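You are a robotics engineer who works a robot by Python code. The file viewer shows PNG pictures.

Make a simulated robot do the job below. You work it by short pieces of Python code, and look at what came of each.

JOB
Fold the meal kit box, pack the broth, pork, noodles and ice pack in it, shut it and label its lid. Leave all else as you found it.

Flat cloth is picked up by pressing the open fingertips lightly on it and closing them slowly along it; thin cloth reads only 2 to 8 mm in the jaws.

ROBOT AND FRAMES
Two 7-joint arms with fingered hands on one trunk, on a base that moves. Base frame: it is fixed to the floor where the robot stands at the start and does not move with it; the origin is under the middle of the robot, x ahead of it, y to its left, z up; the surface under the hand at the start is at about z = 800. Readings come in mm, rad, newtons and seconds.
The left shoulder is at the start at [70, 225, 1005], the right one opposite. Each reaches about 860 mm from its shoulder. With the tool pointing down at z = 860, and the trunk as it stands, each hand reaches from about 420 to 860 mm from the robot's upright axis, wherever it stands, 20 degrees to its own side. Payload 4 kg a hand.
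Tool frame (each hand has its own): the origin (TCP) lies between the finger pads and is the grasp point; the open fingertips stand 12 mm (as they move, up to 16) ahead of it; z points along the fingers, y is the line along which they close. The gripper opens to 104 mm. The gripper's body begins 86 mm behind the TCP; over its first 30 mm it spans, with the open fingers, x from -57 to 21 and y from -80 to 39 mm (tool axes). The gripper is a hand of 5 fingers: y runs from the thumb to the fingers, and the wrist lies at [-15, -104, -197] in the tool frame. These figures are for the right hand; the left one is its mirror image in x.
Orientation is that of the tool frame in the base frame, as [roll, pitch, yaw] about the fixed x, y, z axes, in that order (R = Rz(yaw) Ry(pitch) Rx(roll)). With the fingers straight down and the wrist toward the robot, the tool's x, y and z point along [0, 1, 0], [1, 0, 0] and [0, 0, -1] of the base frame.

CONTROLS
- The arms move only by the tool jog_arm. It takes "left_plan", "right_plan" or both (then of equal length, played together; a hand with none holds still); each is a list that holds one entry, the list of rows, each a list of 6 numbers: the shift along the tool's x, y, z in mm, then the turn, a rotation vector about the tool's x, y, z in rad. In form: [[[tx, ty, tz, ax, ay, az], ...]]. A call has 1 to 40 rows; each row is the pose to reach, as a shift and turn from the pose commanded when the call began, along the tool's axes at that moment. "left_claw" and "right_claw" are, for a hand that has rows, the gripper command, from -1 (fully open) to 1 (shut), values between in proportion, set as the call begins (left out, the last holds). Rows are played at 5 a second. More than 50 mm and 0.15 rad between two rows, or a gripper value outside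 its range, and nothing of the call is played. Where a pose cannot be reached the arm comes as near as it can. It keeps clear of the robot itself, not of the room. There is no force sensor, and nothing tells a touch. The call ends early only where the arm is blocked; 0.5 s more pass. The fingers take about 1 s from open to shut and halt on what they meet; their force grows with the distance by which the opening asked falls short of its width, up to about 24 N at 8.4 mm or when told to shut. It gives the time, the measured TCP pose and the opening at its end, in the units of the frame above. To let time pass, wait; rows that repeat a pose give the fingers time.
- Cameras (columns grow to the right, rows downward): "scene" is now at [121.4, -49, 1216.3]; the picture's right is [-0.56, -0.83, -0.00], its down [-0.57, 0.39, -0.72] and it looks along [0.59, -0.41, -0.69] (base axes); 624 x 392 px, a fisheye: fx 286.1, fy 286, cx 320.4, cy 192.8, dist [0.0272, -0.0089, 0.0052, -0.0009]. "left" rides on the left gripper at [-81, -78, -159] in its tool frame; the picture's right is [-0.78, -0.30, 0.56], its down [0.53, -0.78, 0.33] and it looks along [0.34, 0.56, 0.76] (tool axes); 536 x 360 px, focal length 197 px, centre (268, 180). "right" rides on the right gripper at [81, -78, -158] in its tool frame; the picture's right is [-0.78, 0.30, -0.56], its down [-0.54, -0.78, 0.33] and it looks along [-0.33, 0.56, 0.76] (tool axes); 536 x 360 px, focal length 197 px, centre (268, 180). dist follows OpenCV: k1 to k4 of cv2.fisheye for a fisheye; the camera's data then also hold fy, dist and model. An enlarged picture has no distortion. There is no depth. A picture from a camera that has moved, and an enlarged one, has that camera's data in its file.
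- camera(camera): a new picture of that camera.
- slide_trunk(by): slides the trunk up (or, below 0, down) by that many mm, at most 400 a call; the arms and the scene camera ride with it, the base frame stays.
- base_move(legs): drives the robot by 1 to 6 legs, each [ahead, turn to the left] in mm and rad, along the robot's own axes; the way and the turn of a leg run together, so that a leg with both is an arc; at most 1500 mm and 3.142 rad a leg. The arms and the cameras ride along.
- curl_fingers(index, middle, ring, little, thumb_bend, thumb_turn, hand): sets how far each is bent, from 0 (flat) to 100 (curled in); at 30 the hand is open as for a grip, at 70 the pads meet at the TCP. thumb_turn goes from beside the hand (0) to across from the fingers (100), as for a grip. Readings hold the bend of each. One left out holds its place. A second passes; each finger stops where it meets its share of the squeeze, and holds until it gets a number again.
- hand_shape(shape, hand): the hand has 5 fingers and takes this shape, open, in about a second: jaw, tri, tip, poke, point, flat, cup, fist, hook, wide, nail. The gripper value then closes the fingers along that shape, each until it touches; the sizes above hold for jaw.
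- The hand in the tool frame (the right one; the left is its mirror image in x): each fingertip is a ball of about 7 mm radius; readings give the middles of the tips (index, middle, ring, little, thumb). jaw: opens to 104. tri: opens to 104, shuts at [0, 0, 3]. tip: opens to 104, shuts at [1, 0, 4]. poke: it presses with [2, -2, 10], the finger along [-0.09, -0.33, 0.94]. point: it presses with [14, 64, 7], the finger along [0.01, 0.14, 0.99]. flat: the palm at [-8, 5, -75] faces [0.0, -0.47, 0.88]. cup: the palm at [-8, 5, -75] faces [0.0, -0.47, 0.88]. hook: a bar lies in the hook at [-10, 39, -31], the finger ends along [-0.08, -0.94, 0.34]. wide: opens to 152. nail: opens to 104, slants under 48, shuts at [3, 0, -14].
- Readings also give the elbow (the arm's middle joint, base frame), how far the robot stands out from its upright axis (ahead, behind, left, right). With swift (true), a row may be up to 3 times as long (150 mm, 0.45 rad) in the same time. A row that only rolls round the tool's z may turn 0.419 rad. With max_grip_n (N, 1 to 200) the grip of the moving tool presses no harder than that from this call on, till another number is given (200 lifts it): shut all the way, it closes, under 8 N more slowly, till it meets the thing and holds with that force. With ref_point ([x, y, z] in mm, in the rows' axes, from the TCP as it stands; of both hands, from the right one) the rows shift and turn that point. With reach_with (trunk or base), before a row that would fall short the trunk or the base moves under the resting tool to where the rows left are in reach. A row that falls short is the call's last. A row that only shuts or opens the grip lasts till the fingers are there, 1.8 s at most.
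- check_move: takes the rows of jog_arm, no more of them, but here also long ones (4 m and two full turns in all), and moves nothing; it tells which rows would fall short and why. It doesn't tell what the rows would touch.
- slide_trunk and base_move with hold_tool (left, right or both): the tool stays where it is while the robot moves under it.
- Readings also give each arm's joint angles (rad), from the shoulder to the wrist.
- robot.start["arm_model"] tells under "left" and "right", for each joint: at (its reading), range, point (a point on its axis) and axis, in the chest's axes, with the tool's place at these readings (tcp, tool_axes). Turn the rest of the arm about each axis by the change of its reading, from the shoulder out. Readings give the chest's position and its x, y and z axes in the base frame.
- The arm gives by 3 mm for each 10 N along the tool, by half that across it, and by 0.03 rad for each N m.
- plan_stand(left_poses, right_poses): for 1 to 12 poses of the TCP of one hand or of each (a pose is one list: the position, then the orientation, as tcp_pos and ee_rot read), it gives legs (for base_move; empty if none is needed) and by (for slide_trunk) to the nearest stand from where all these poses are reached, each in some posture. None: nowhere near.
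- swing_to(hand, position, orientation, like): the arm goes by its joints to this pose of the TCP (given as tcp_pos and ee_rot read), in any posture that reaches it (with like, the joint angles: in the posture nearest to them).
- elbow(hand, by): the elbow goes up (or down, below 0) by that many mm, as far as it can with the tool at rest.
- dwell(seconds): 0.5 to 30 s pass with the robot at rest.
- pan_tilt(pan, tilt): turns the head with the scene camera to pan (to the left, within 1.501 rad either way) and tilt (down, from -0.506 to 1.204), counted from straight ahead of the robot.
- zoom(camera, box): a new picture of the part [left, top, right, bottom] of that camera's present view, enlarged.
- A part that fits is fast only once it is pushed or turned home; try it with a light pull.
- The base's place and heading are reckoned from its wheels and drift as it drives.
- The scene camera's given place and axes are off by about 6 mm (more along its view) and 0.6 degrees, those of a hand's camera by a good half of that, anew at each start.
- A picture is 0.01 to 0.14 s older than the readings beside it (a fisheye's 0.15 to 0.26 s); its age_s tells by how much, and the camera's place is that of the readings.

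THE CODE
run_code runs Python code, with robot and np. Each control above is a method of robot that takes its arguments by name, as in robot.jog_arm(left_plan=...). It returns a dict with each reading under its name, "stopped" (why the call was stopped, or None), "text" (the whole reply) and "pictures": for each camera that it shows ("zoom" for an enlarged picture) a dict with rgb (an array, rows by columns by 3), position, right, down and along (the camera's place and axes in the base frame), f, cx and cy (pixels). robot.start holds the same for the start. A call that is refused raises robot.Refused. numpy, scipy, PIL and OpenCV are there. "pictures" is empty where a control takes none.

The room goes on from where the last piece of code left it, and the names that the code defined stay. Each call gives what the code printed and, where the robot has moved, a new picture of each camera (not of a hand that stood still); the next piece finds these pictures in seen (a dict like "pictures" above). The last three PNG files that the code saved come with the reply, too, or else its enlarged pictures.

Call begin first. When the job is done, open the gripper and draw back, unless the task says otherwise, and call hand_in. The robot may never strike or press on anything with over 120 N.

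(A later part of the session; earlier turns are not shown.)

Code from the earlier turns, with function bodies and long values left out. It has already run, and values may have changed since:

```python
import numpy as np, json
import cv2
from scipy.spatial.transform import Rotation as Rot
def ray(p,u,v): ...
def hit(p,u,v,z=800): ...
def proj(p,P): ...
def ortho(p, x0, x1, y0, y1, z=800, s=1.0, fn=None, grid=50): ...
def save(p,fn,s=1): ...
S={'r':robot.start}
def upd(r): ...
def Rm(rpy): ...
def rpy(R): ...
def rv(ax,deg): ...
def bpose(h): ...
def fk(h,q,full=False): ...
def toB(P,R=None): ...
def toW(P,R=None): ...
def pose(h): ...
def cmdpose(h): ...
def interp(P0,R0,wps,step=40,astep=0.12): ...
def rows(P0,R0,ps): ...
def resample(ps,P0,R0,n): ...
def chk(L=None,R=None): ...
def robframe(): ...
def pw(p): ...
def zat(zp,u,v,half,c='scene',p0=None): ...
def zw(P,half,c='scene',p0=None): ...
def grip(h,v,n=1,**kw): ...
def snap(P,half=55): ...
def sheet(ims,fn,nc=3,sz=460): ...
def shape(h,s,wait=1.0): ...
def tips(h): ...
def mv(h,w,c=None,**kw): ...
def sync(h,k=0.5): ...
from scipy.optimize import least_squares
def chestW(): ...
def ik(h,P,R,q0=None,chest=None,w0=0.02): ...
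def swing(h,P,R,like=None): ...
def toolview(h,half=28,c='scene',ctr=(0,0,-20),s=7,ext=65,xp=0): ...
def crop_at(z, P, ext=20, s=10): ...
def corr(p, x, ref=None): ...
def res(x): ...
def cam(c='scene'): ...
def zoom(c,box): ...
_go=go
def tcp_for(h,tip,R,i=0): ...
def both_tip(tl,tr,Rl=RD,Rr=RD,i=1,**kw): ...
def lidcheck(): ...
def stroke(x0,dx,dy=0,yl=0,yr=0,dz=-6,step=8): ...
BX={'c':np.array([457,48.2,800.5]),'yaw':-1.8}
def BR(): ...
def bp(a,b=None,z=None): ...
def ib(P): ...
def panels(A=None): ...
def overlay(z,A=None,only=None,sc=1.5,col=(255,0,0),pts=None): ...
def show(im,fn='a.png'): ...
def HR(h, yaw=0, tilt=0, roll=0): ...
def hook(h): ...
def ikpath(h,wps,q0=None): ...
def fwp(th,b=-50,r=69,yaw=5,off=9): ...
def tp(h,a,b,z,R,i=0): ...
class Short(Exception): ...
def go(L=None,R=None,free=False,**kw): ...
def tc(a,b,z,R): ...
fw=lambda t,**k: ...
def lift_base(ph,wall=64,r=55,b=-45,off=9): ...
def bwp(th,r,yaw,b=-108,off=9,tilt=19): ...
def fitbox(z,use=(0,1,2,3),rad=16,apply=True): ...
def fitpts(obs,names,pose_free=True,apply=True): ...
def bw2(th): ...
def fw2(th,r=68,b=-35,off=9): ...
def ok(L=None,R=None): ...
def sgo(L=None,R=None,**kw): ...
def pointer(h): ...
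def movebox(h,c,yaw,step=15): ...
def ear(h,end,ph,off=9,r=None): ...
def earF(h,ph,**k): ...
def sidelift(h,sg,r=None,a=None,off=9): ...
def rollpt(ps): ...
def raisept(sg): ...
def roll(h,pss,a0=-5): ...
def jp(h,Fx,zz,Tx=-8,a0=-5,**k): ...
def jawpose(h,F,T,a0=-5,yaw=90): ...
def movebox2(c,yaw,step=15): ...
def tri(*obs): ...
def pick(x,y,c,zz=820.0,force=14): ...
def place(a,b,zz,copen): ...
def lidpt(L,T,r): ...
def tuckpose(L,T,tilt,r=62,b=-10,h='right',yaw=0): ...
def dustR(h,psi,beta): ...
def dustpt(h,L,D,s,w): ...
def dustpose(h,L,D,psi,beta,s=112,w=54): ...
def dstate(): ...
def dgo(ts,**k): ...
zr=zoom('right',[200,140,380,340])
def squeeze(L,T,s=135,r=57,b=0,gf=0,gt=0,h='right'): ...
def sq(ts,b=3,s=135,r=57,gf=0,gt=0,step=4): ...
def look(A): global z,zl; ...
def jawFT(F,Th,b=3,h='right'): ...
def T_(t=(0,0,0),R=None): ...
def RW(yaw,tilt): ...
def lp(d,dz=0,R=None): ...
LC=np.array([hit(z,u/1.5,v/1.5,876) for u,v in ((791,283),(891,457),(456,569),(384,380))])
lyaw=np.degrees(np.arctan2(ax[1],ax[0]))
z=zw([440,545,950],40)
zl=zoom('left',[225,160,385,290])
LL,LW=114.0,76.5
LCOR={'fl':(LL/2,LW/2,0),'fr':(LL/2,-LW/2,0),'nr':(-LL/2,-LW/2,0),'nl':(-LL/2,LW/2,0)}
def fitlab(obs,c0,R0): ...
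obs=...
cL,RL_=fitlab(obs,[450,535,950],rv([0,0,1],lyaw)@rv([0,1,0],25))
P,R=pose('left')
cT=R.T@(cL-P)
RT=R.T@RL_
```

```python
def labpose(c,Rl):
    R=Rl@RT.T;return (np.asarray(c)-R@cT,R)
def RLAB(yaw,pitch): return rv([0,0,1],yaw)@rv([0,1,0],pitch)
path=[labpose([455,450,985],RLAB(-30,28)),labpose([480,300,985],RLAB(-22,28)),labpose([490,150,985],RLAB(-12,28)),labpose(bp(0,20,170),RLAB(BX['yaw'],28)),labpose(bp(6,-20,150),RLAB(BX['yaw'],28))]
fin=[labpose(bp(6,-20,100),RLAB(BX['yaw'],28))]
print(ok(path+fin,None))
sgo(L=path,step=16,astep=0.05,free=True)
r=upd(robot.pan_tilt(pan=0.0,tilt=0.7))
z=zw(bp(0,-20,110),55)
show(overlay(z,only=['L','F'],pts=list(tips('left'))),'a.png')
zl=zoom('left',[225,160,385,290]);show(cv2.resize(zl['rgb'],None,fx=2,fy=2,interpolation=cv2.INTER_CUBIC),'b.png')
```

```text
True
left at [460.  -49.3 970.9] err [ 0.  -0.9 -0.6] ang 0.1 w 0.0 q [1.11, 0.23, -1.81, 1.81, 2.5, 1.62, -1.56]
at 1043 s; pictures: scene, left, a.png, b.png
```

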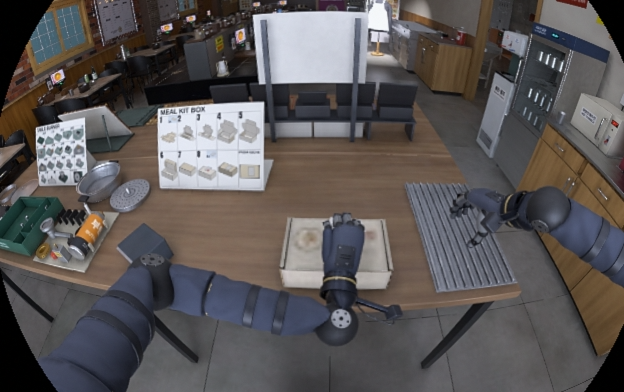

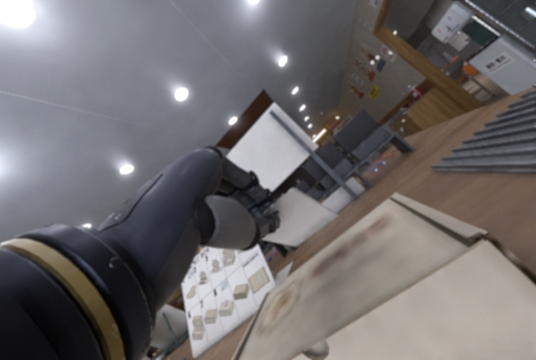

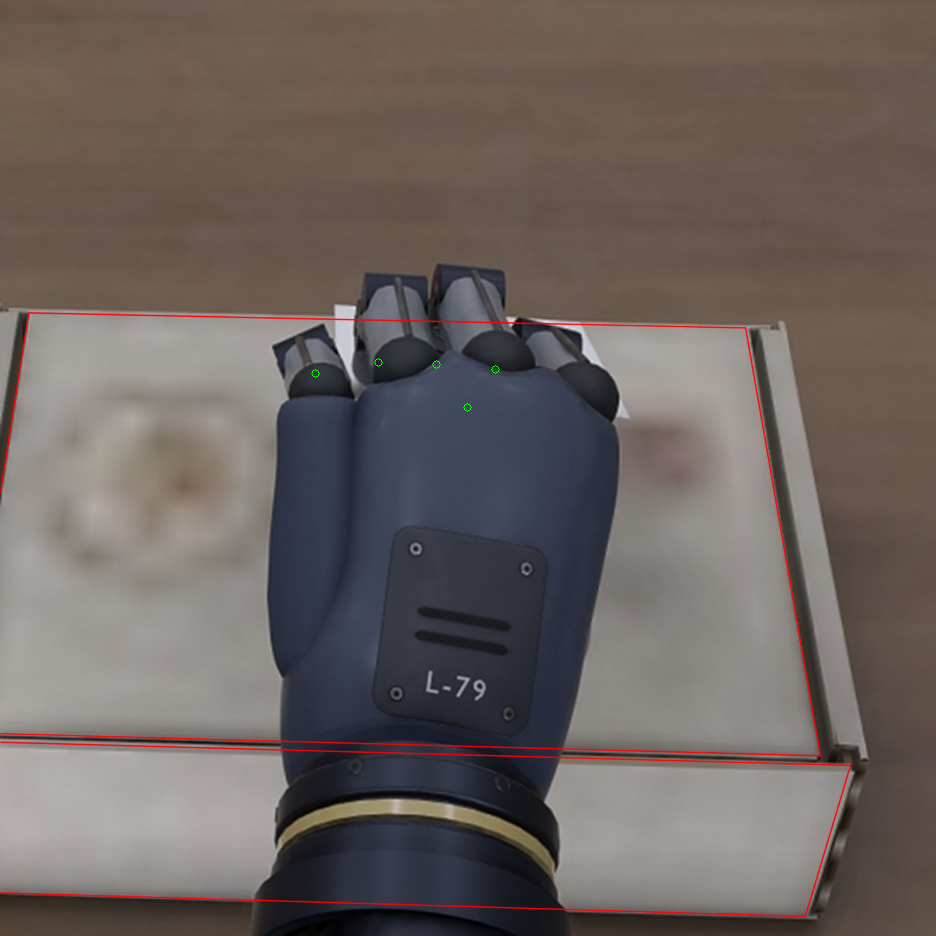

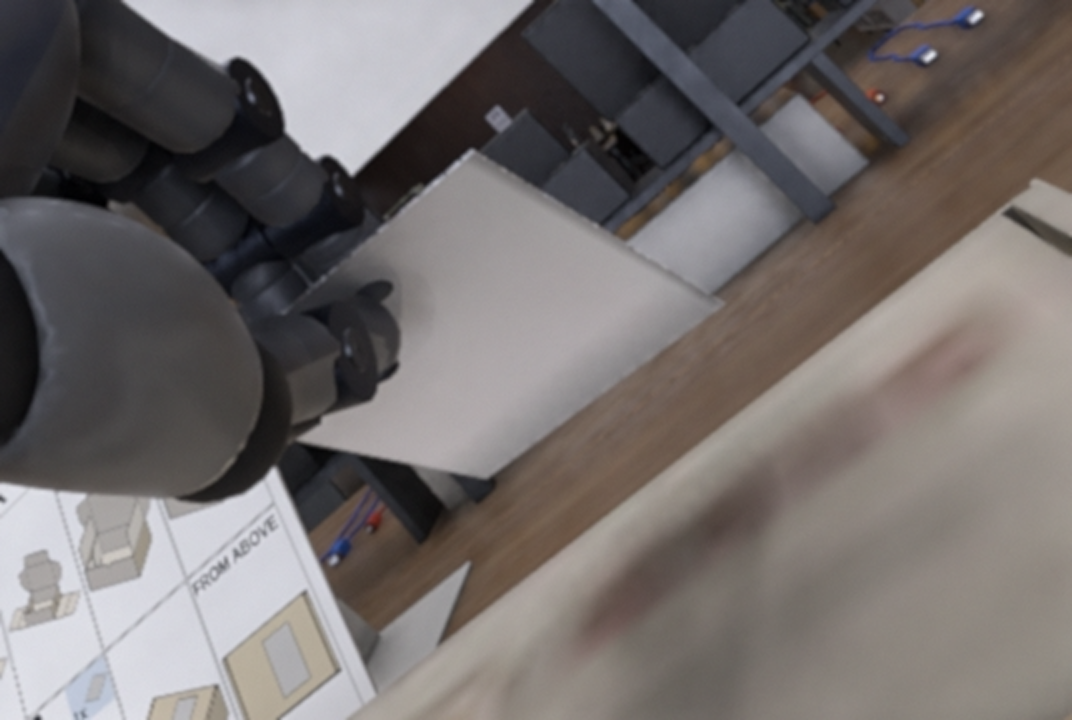

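```python
obs=[(z,1.5,'fl',(335,305)),(z,1.5,'nr',(629,418)),(zl,2,'nr',(472,151)),(zl,2,'fr',(722,302)),(zl,2,'fl',(488,478))]
cL,RL_=fitlab(obs,bp(6,-20,150),RLAB(BX['yaw'],28));print(ib(cL))
P,R=pose('left');cT=R.T@(cL-P);RT=R.T@RL_;print(cT,RT);print((tips('left')-cL)@RL_)
shape('right','poke',2.0);print(S['r']['right_fingertips'],S['r']['right_bend'])
RP=HR('right',65,10)
pre=tp('right',45,-110,135,RP)
print(ok(None,[([500,-260,990],HR('right',45,10)),pre,tp('right',45,-20,110,RP),tp('right',45,-20,88,RP)]))
sgo(R=[([500,-260,990],HR('right',45,10)),pre],free=True)
```

```text
centre [497.1 -52.  948.6] rpy [ 1.9 31.8 -1.9] res [-0.  -0.7 -0.1  0.  -0.1  0.   1.3 -1.  -1.   1.2]
[  1.4 -21.5 148.1]
[-4.1 -1.7 44.2] [[-0.1  1.   0.1]
 [-0.  -0.1  1. ]
 [ 1.   0.1  0. ]]
[[-40.6  -4.6   6.6]
 [-40.8  11.1   7.1]
 [-46.2  26.8   8.4]
 [-59.4  43.3   8. ]
 [-40.9   2.3  -4. ]]
[[2.4, 1.3, 3.5], [-8.7, -3.8, -46.7], [-25.2, -6.9, -55.0], [-37.5, -7.6, -62.7], [5.8, -3.3, -41.1]] [71.0, 93.0, 95.0, 96.0, 100.0, 100.0]
True
right at [ 539.9 -144.2  939.4] err [0.7 0.3 0.7] ang 0.4 w 0.2 q [1.2, 0.7, -1.21, 1.3, 1.77, -0.93, -0.72]
at 1048 s; pictures: scene, right
```

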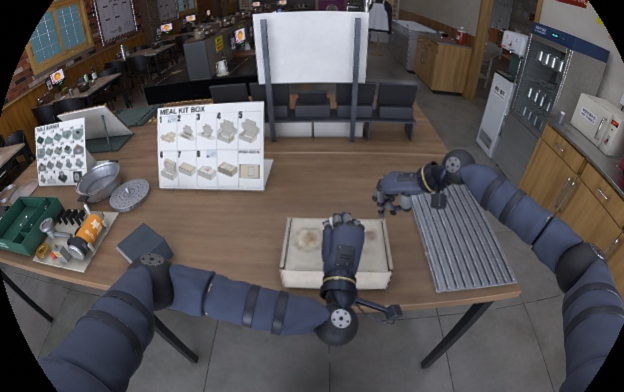

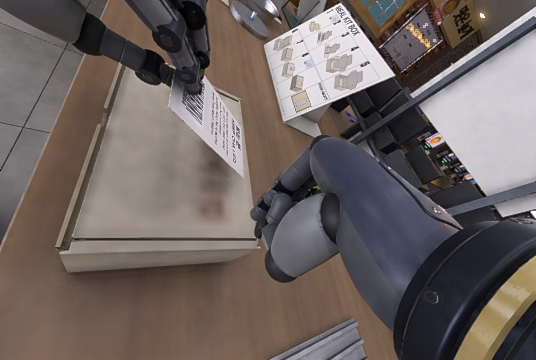

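```python
RH=RLAB(BX['yaw'],30)@RT.T;pT=cT+RT@np.array([-41,0,0.])
AF=[57.0,-20.0]
def lh(th,dz=0):
    t=np.radians(th);return (bp(AF[0]-98*np.cos(t),AF[1],81.5+98*np.sin(t)+dz)-RH@pT,RH)
sgo(L=[lh(30,12),lh(30,4)],step=6,free=True)
def look2():
    global z,zr,zl
    pr=cam('right');zr=zoom('right',[50,20,290,280]);show(cv2.resize(zr['rgb'],None,fx=2.5,fy=2.5,interpolation=cv2.INTER_CUBIC),'c.png')
    z=zw(bp(0,-20,100),55);show(overlay(z,only=['L','F'],pts=[bp(57*i,-20+38.25*j,81.7) for i in (1,-1) for j in (1,-1)]),'a.png')
    zl=zoom('left',[225,140,385,270]);show(overlay(zl,only=['L'],sc=2,pts=[bp(57*i,-20+38.25*j,81.7) for i in (1,-1) for j in (1,-1)]),'b.png')
go(L=[lh(28),lh(24),lh(20)],step=4)
print(ib(tips('left')))
look2()
```

```text
left at [464.9 -49.7 936.4] err [-0.2 -1.5 -0.6] ang 0.2 w 0.0 q [1.0, 0.21, -1.79, 1.69, 2.37, 1.58, -1.5]
left at [457.9 -48.1 917.6] err [ 0.1 -0.1  0.1] ang 0.1 w 0.0 q [0.96, 0.2, -1.81, 1.66, 2.34, 1.58, -1.47]
[[-32.2 -26.  120.1]
 [-31.3  -9.  121.2]
 [-35.3   6.7 125. ]
 [-47.   23.1 131.3]
 [-39.2 -18.1 111.5]]
at 1052 s; pictures: scene, left, c.png, a.png, b.png
```

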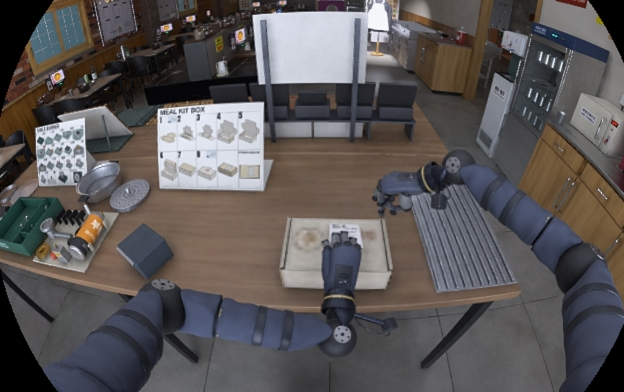

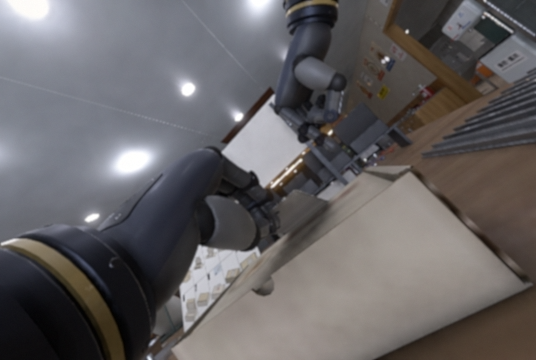

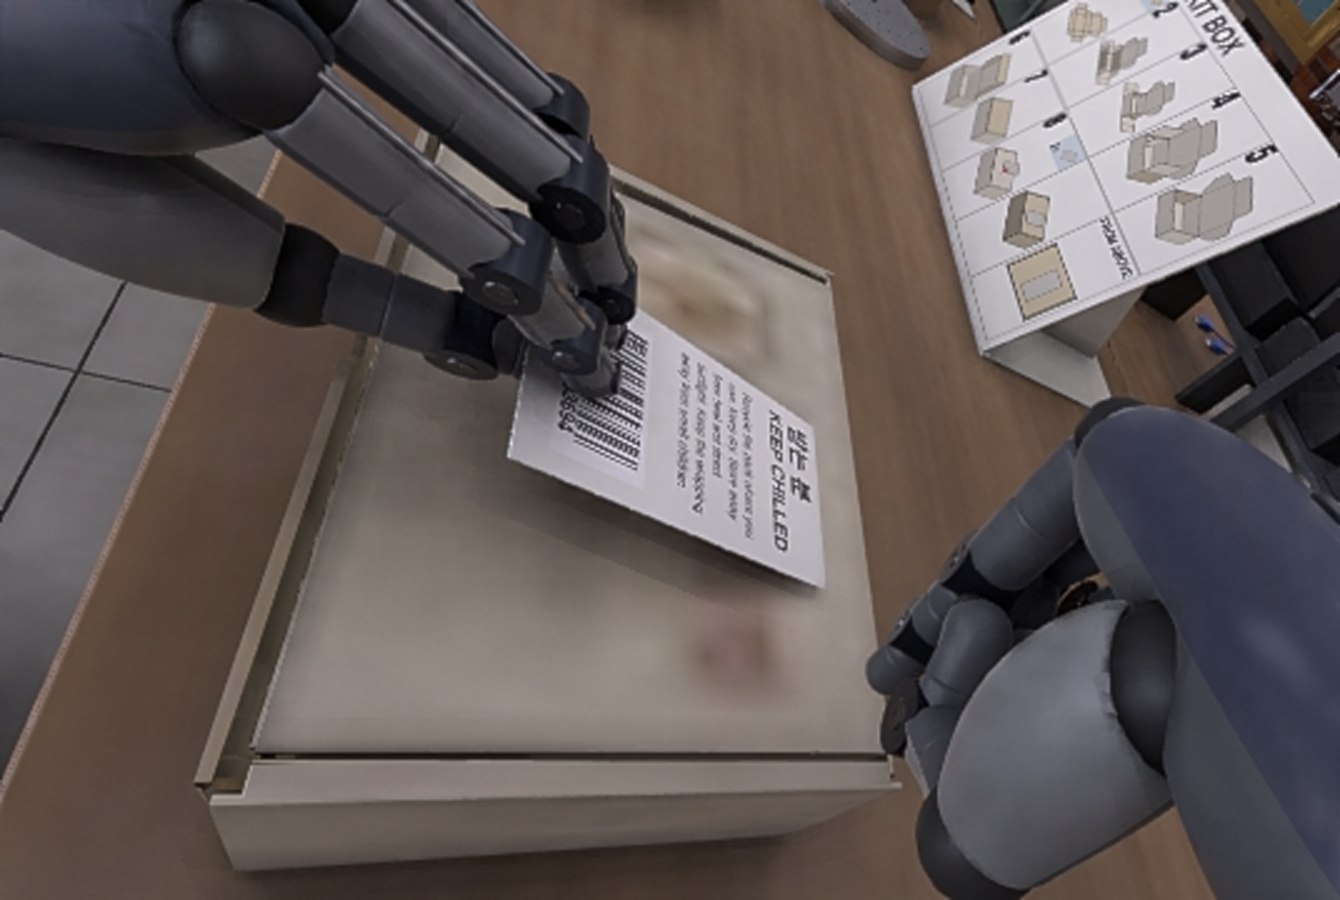

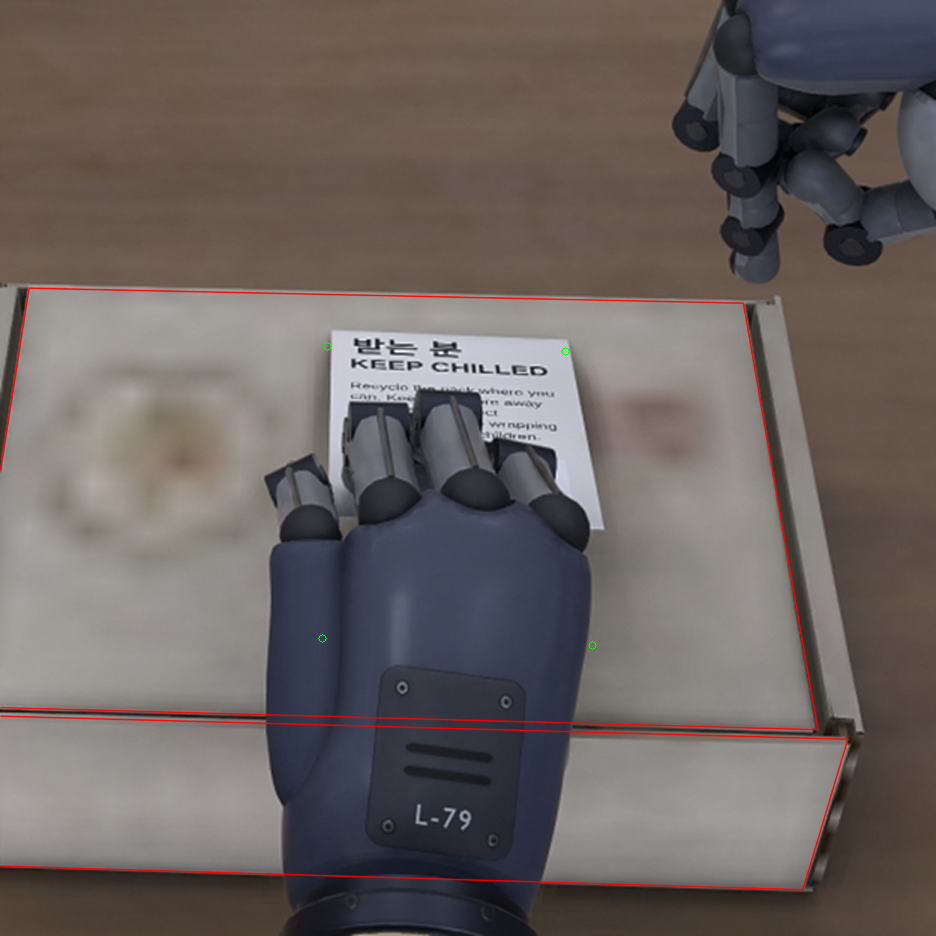

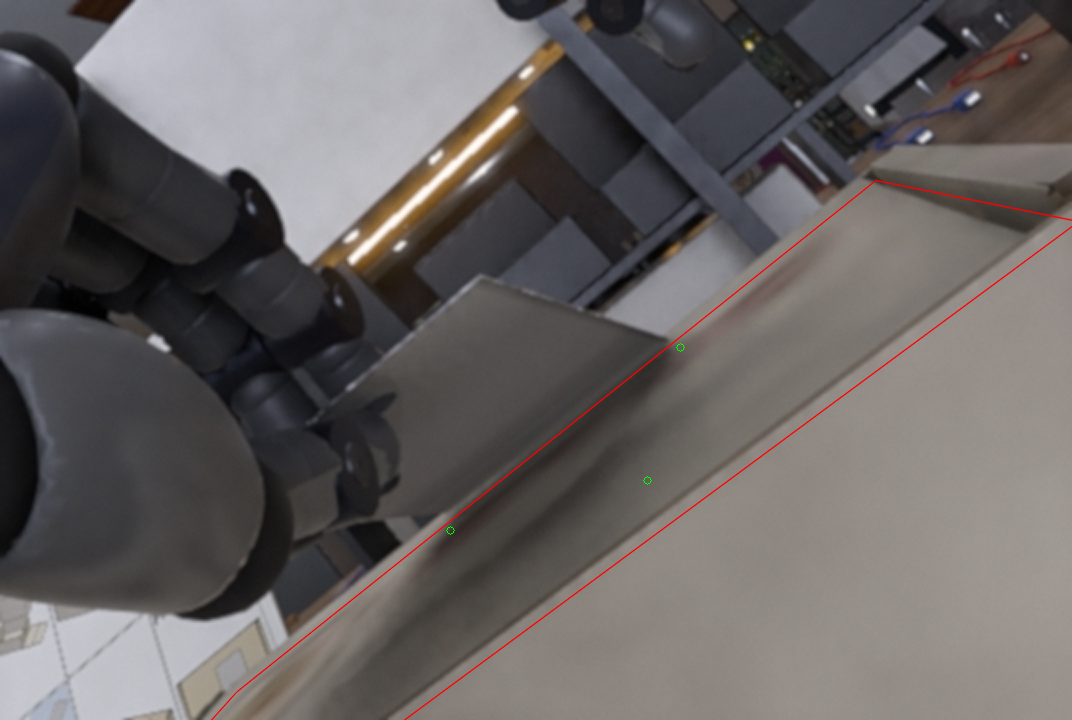

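```python
print([ib(hit(z,u/1.5,v/1.5,883)) for u,v in ((332,330),(569,340))])
AF=[53.0,-19.0]
RH=rv([0,0,1],0.8)@RH
go(L=[lh(17),lh(14),lh(11.5)],step=3)
print(ib(tips('left')))
look2()
```

```text
[array([63.7, 17.1, 82.5]), array([ 61.5, -59.5,  82.5])]
left at [449.  -47.6 904.4] err [-1.  -0.8  0.8] ang 0.4 w 0.0 q [0.95, 0.19, -1.84, 1.64, 2.32, 1.61, -1.44]
[[-41.1 -25.7 107. ]
 [-40.3  -8.6 107.9]
 [-44.5   7.  111.6]
 [-56.4  23.4 117.7]
 [-47.3 -18.2  96.9]]
at 1053 s; pictures: scene, left, c.png, a.png, b.png
```

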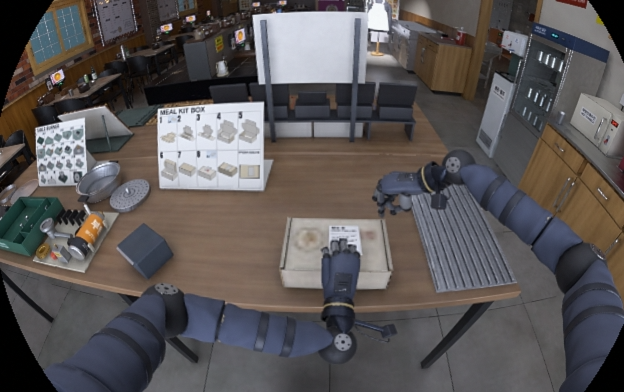

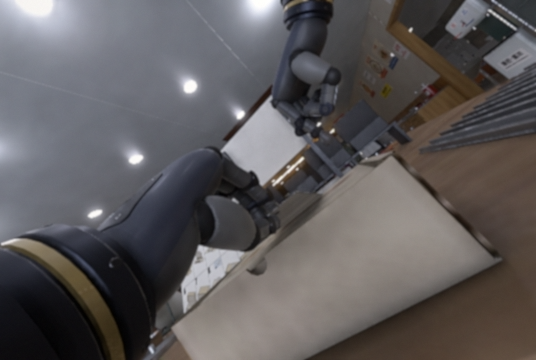

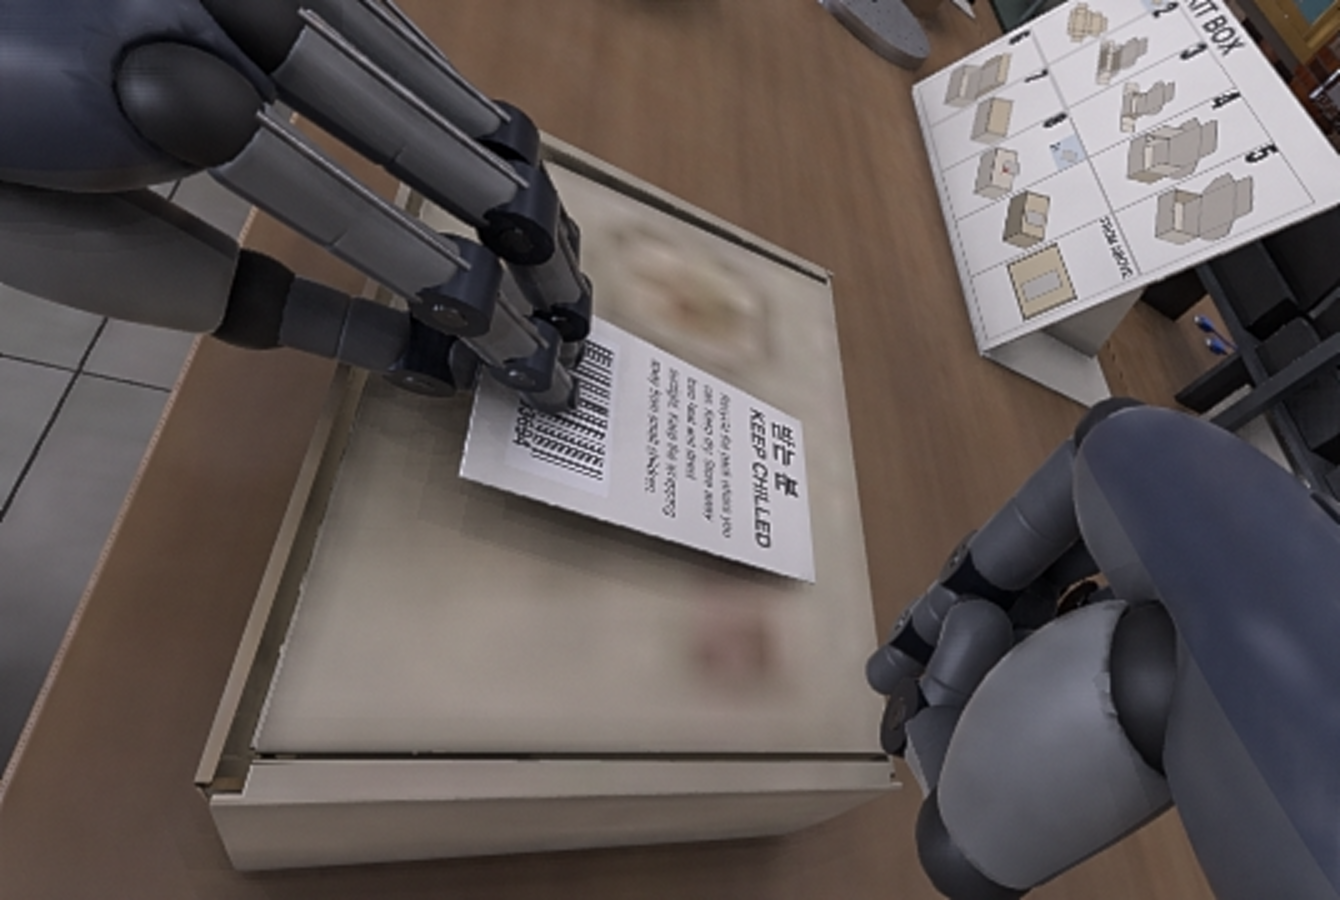

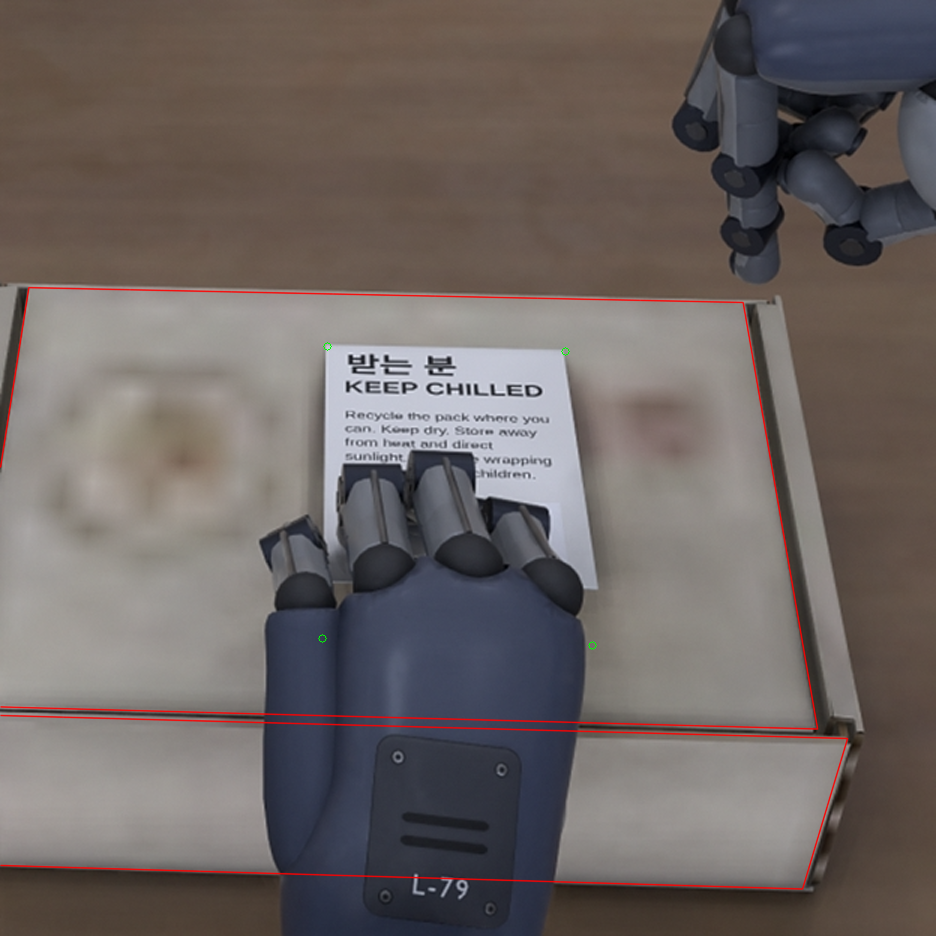

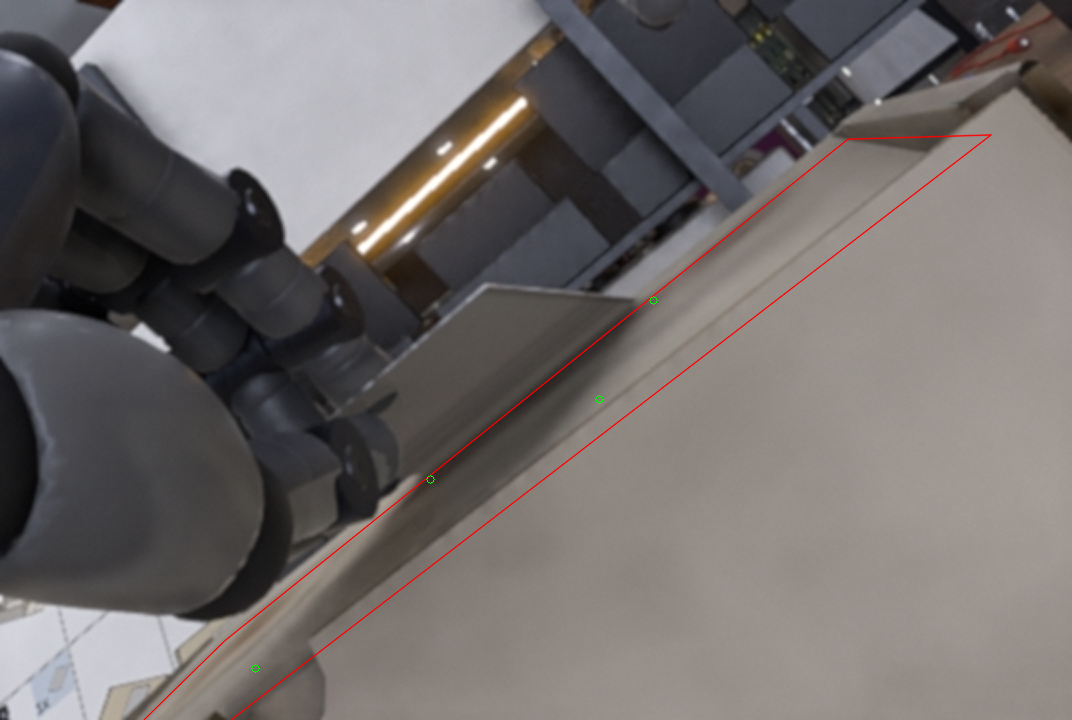

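```python
sgo(R=[tp('right',44,-20,125,RP),tp('right',44,-20,102,RP)],step=12,free=True)
go(R=tp('right',44,-20,98,RP),step=4,free=True,quiet=True);print(ib(tips('right'))[0])
for zz in (95,93,91.5,90,88.5,87):
    w=tp('right',44,-20,zz,RP);go(R=w,step=2,quiet=True)
    f=ib(tips('right'))[0];print(zz,f,ib(tips('left'))[4])
    if f[2]-zz>2.2: break
z=zw(bp(0,-20,100),55);show(overlay(z,only=['L','F'],pts=[bp(57*i,-20+38.25*j,81.7) for i in (1,-1) for j in (1,-1)]),'a.png')
zl=zoom('left',[225,140,385,270]);show(cv2.resize(zl['rgb'],None,fx=2,fy=2,interpolation=cv2.INTER_CUBIC),'b.png')
```

```text
right at [541.9 -55.  904.9] err [ 1.  -0.4 -0.8] ang 0.3 w 0.2 q [1.18, 0.52, -1.28, 1.26, 1.63, -0.81, -0.58]
[ 43.4 -20.5  98.4]
95 [ 42.7 -18.8  94.7] [-47.3 -18.3  96.7]
93 [ 42.6 -19.3  94. ] [-47.3 -18.4  96.8]
91.5 [ 42.4 -21.7  94.1] [-47.3 -18.4  96.8]
at 1058 s; pictures: scene, right, a.png, b.png
```

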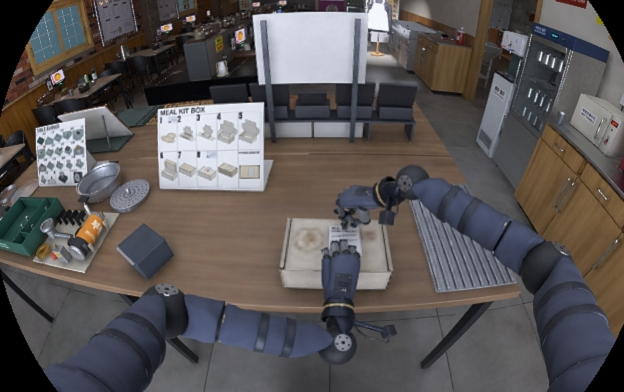

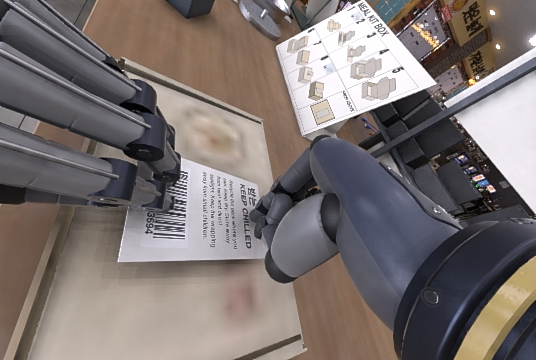

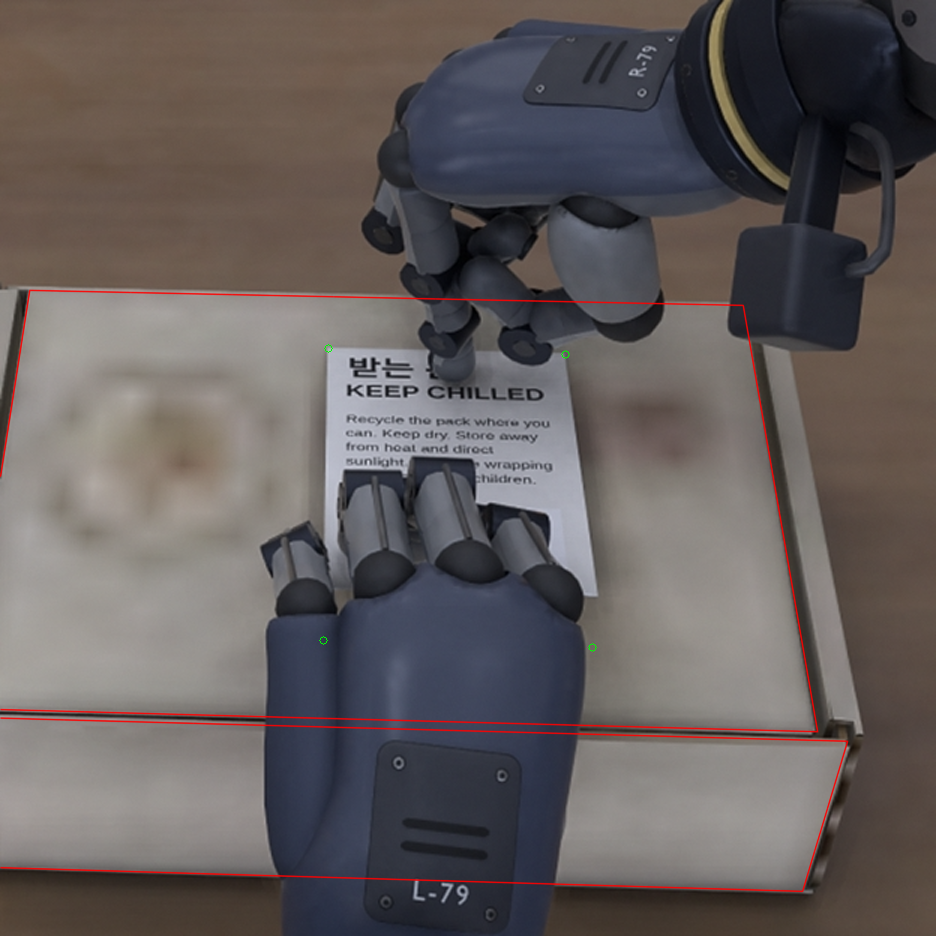

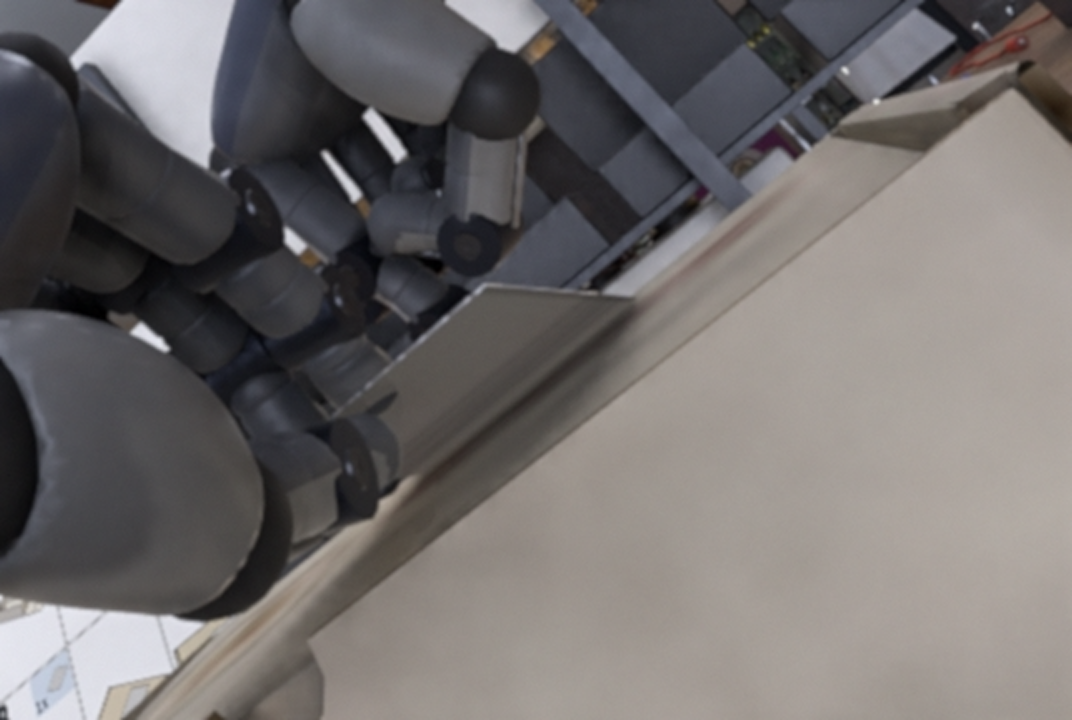

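```python
go(R=tp('right',44,-20,90.5,RP),step=2,quiet=True)
P,R=cmdpose('left');fa=BR()[:,0]
go(L=[(P+[0,0,2],R),(P+[0,0,4],R),(P+[0,0,4],R),(P+[0,0,4],R)],lc=0.82,step=3)
r=upd(robot.dwell(seconds=1.0));print(ib(tips('left')),r['left_grip_width'])
go(L=[(P+[0,0,4]-fa*22,R)],step=3)
go(L=[(P+[0,0,10]-fa*45,R),(P+[0,0,40]-fa*70,R)],step=8,free=True)
print(ib(tips('right'))[0])
z=zw(bp(0,-20,100),55);show(overlay(z,only=['L','F'],pts=[bp(57*i,-20+38.25*j,81.7) for i in (1,-1) for j in (1,-1)]),'a.png')
```

```text
left at [448.6 -47.5 908.7] err [-1.3 -0.7  1.1] ang 0.6 w 9.6 q [0.95, 0.19, -1.83, 1.65, 2.32, 1.61, -1.44]
[[-39.2 -25.4 113.6]
 [-38.6  -8.3 116.6]
 [-42.3   6.8 121.2]
 [-53.5  20.8 126.6]
 [-50.4 -16.9  96.9]] 8.2
left at [428.1 -46.9 908.1] err [ 0.1 -0.8  0.5] ang 0.6 w 10.6 q [0.88, 0.21, -1.79, 1.71, 2.26, 1.63, -1.51]
left at [381.4 -45.7 945. ] err [ 1.5 -1.   1.4] ang 0.6 w 9.1 q [0.82, 0.24, -1.75, 1.91, 2.18, 1.7, -1.69]
[ 47.5 -16.9  91.3]
at 1066 s; pictures: scene, right, left, a.png
```

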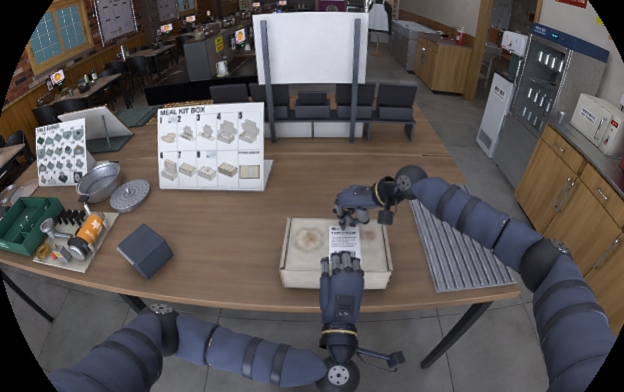

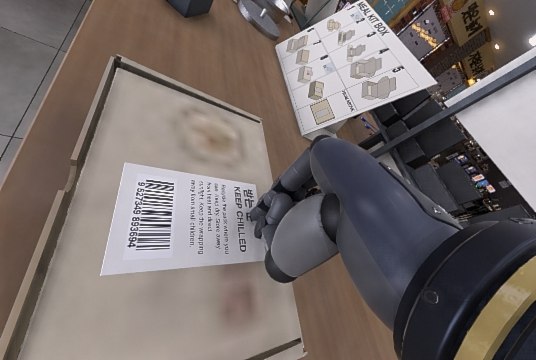

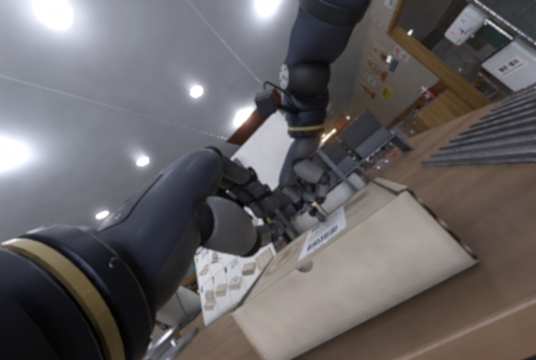

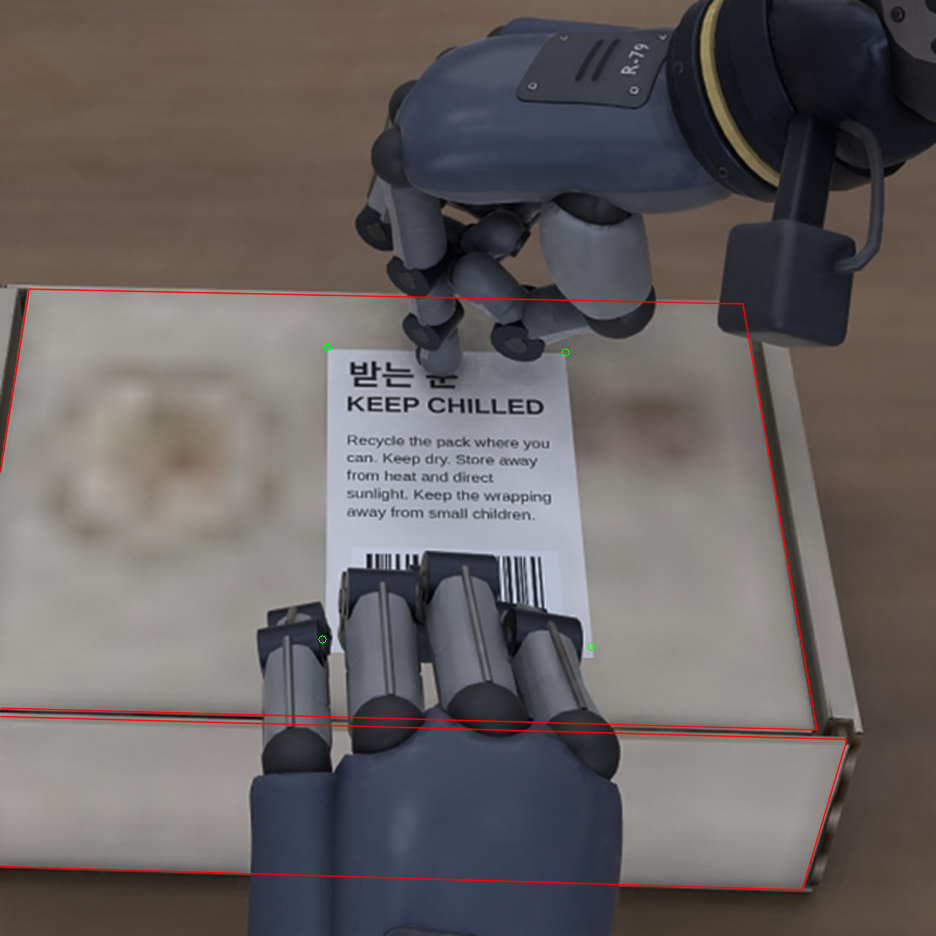

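```python
sgo(L=[([390,-20,990],cmdpose('left')[1]),([420,250,1020],RW(-12,55))],lc=-1,max_grip_n=200,free=True)
go(R=tp('right',45,-18,103,RP),step=4,quiet=True,free=True)
def press(a,b,defl=3.5):
    go(R=tp('right',a,b,101,RP),step=15,quiet=True,free=True)
    zz=90.0
    while True:
        _go(R=tp('right',a,b,zz,RP),step=4,quiet=True) if False else go(R=tp('right',a,b,zz,RP),step=4,quiet=True)
        f=ib(tips('right'))[0]
        if f[2]-zz>defl or zz<83: break
        zz-=1.5
    upd(robot.dwell(seconds=1.2));print((a,b),zz,f)
    go(R=tp('right',a,b,101,RP),step=5,quiet=True)
press(0,-20)
z=zw(bp(0,-20,100),55);show(overlay(z,only=['L','F'],pts=[bp(57*i,-20+38.25*j,81.7) for i in (1,-1) for j in (1,-1)]),'a.png')
```

```text
left at [ 416.8  251.8 1020.1] err [-3.2  1.8  0.1] ang 0.5 w 97.7 q [1.01, 1.39, -1.59, 2.31, 2.32, 0.87, -1.1]
right at [497.3 -50.5 892.1] err [0.1 2.4 3.3] ang 0.1 w 0.2 q [1.15, 0.61, -1.34, 1.47, 1.54, -0.74, -0.42]
right at [496.9 -51.1 891.9] err [-0.3  1.8  4.6] ang 0.1 w 0.2 q [1.15, 0.61, -1.34, 1.47, 1.54, -0.74, -0.42]
(0, -20) 84.0 [ -0.3 -18.2  88.6]
at 1081 s; pictures: scene, right, left, a.png
```

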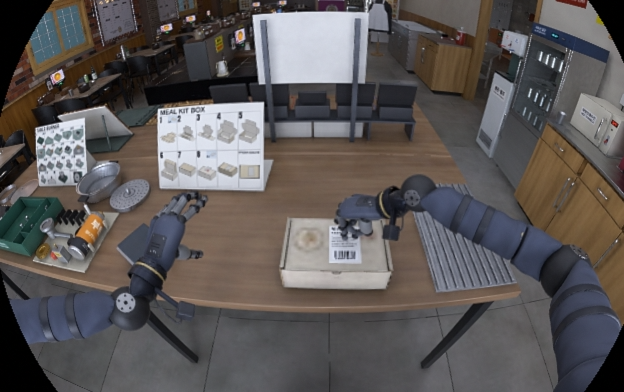

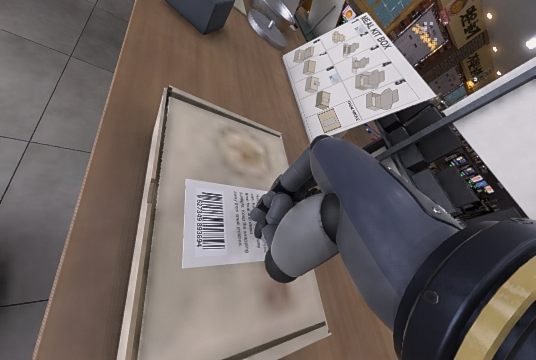

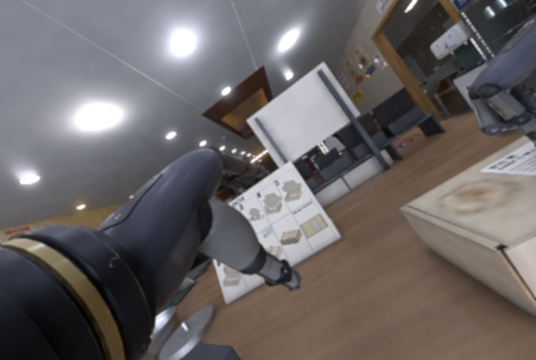

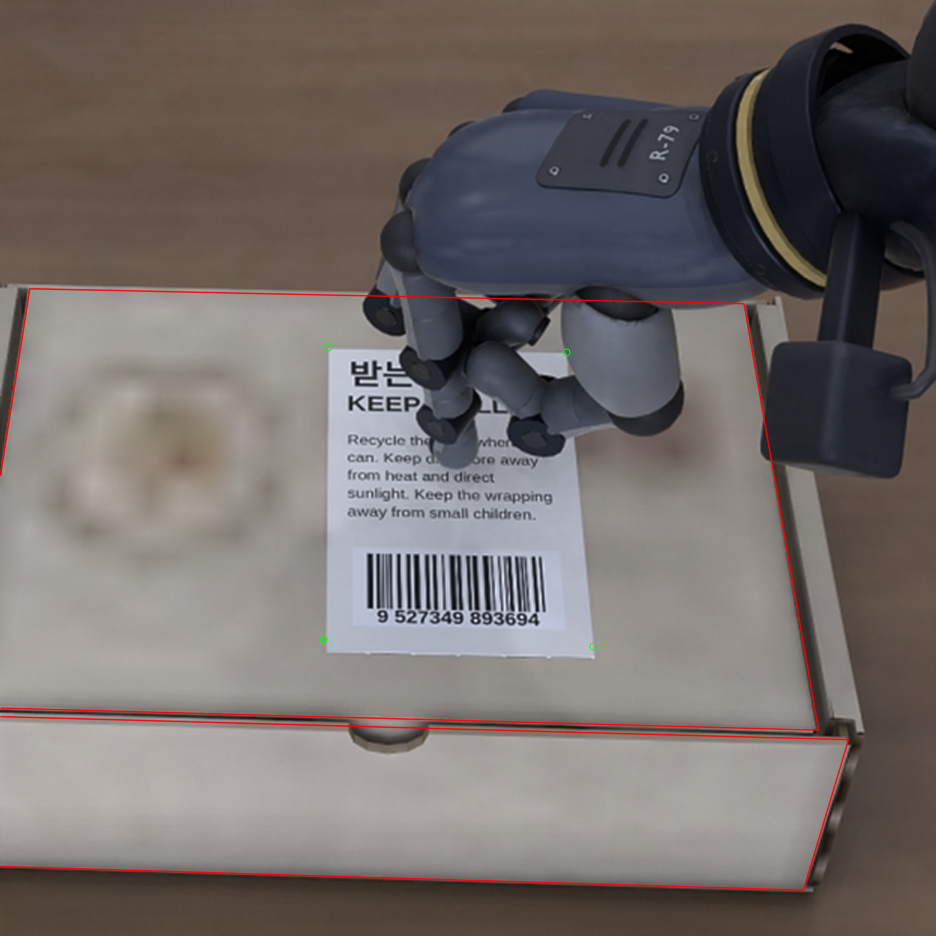

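```python
for a,b in ((42,6),(42,-20),(42,-46),(0,-46),(-45,-46),(-45,-20),(-45,6),(0,6)):
    press(a,b,3.0)
z=zw(bp(0,-20,100),55);show(overlay(z,only=['L','F'],pts=[bp(57*i,-20+38.25*j,81.7) for i in (1,-1) for j in (1,-1)]),'a.png')
```

```text
(42, 6) 87.0 [42.9  8.  90. ]
(42, -20) 87.0 [ 43.9 -20.7  90.1]
right at [538.2 -78.3 893.6] err [-1.2  0.4  4.7] ang 0.2 w 0.2 q [1.15, 0.56, -1.27, 1.26, 1.67, -0.81, -0.64]
(42, -46) 85.5 [ 41.9 -45.2  89.9]
(0, -46) 85.5 [ -1.1 -47.6  88.5]
right at [452.8 -76.8 890.2] err [1.1 0.6 4.5] ang 0.4 w 0.2 q [1.11, 0.76, -1.35, 1.68, 1.47, -0.7, -0.33]
(-45, -46) 82.5 [-42.6 -45.5  87.7]
(-45, -20) 82.5 [-44.2 -19.6  86.2]
(-45, 6) 84.0 [-43.5   4.4  87.7]
right at [499.  -27.6 892.4] err [ 0.8 -1.3  4.5] ang 0.6 w 0.2 q [1.16, 0.56, -1.35, 1.46, 1.48, -0.72, -0.34]
(0, 6) 84.0 [ 1.2  5.2 89.3]
at 1157 s; pictures: scene, right, a.png
```

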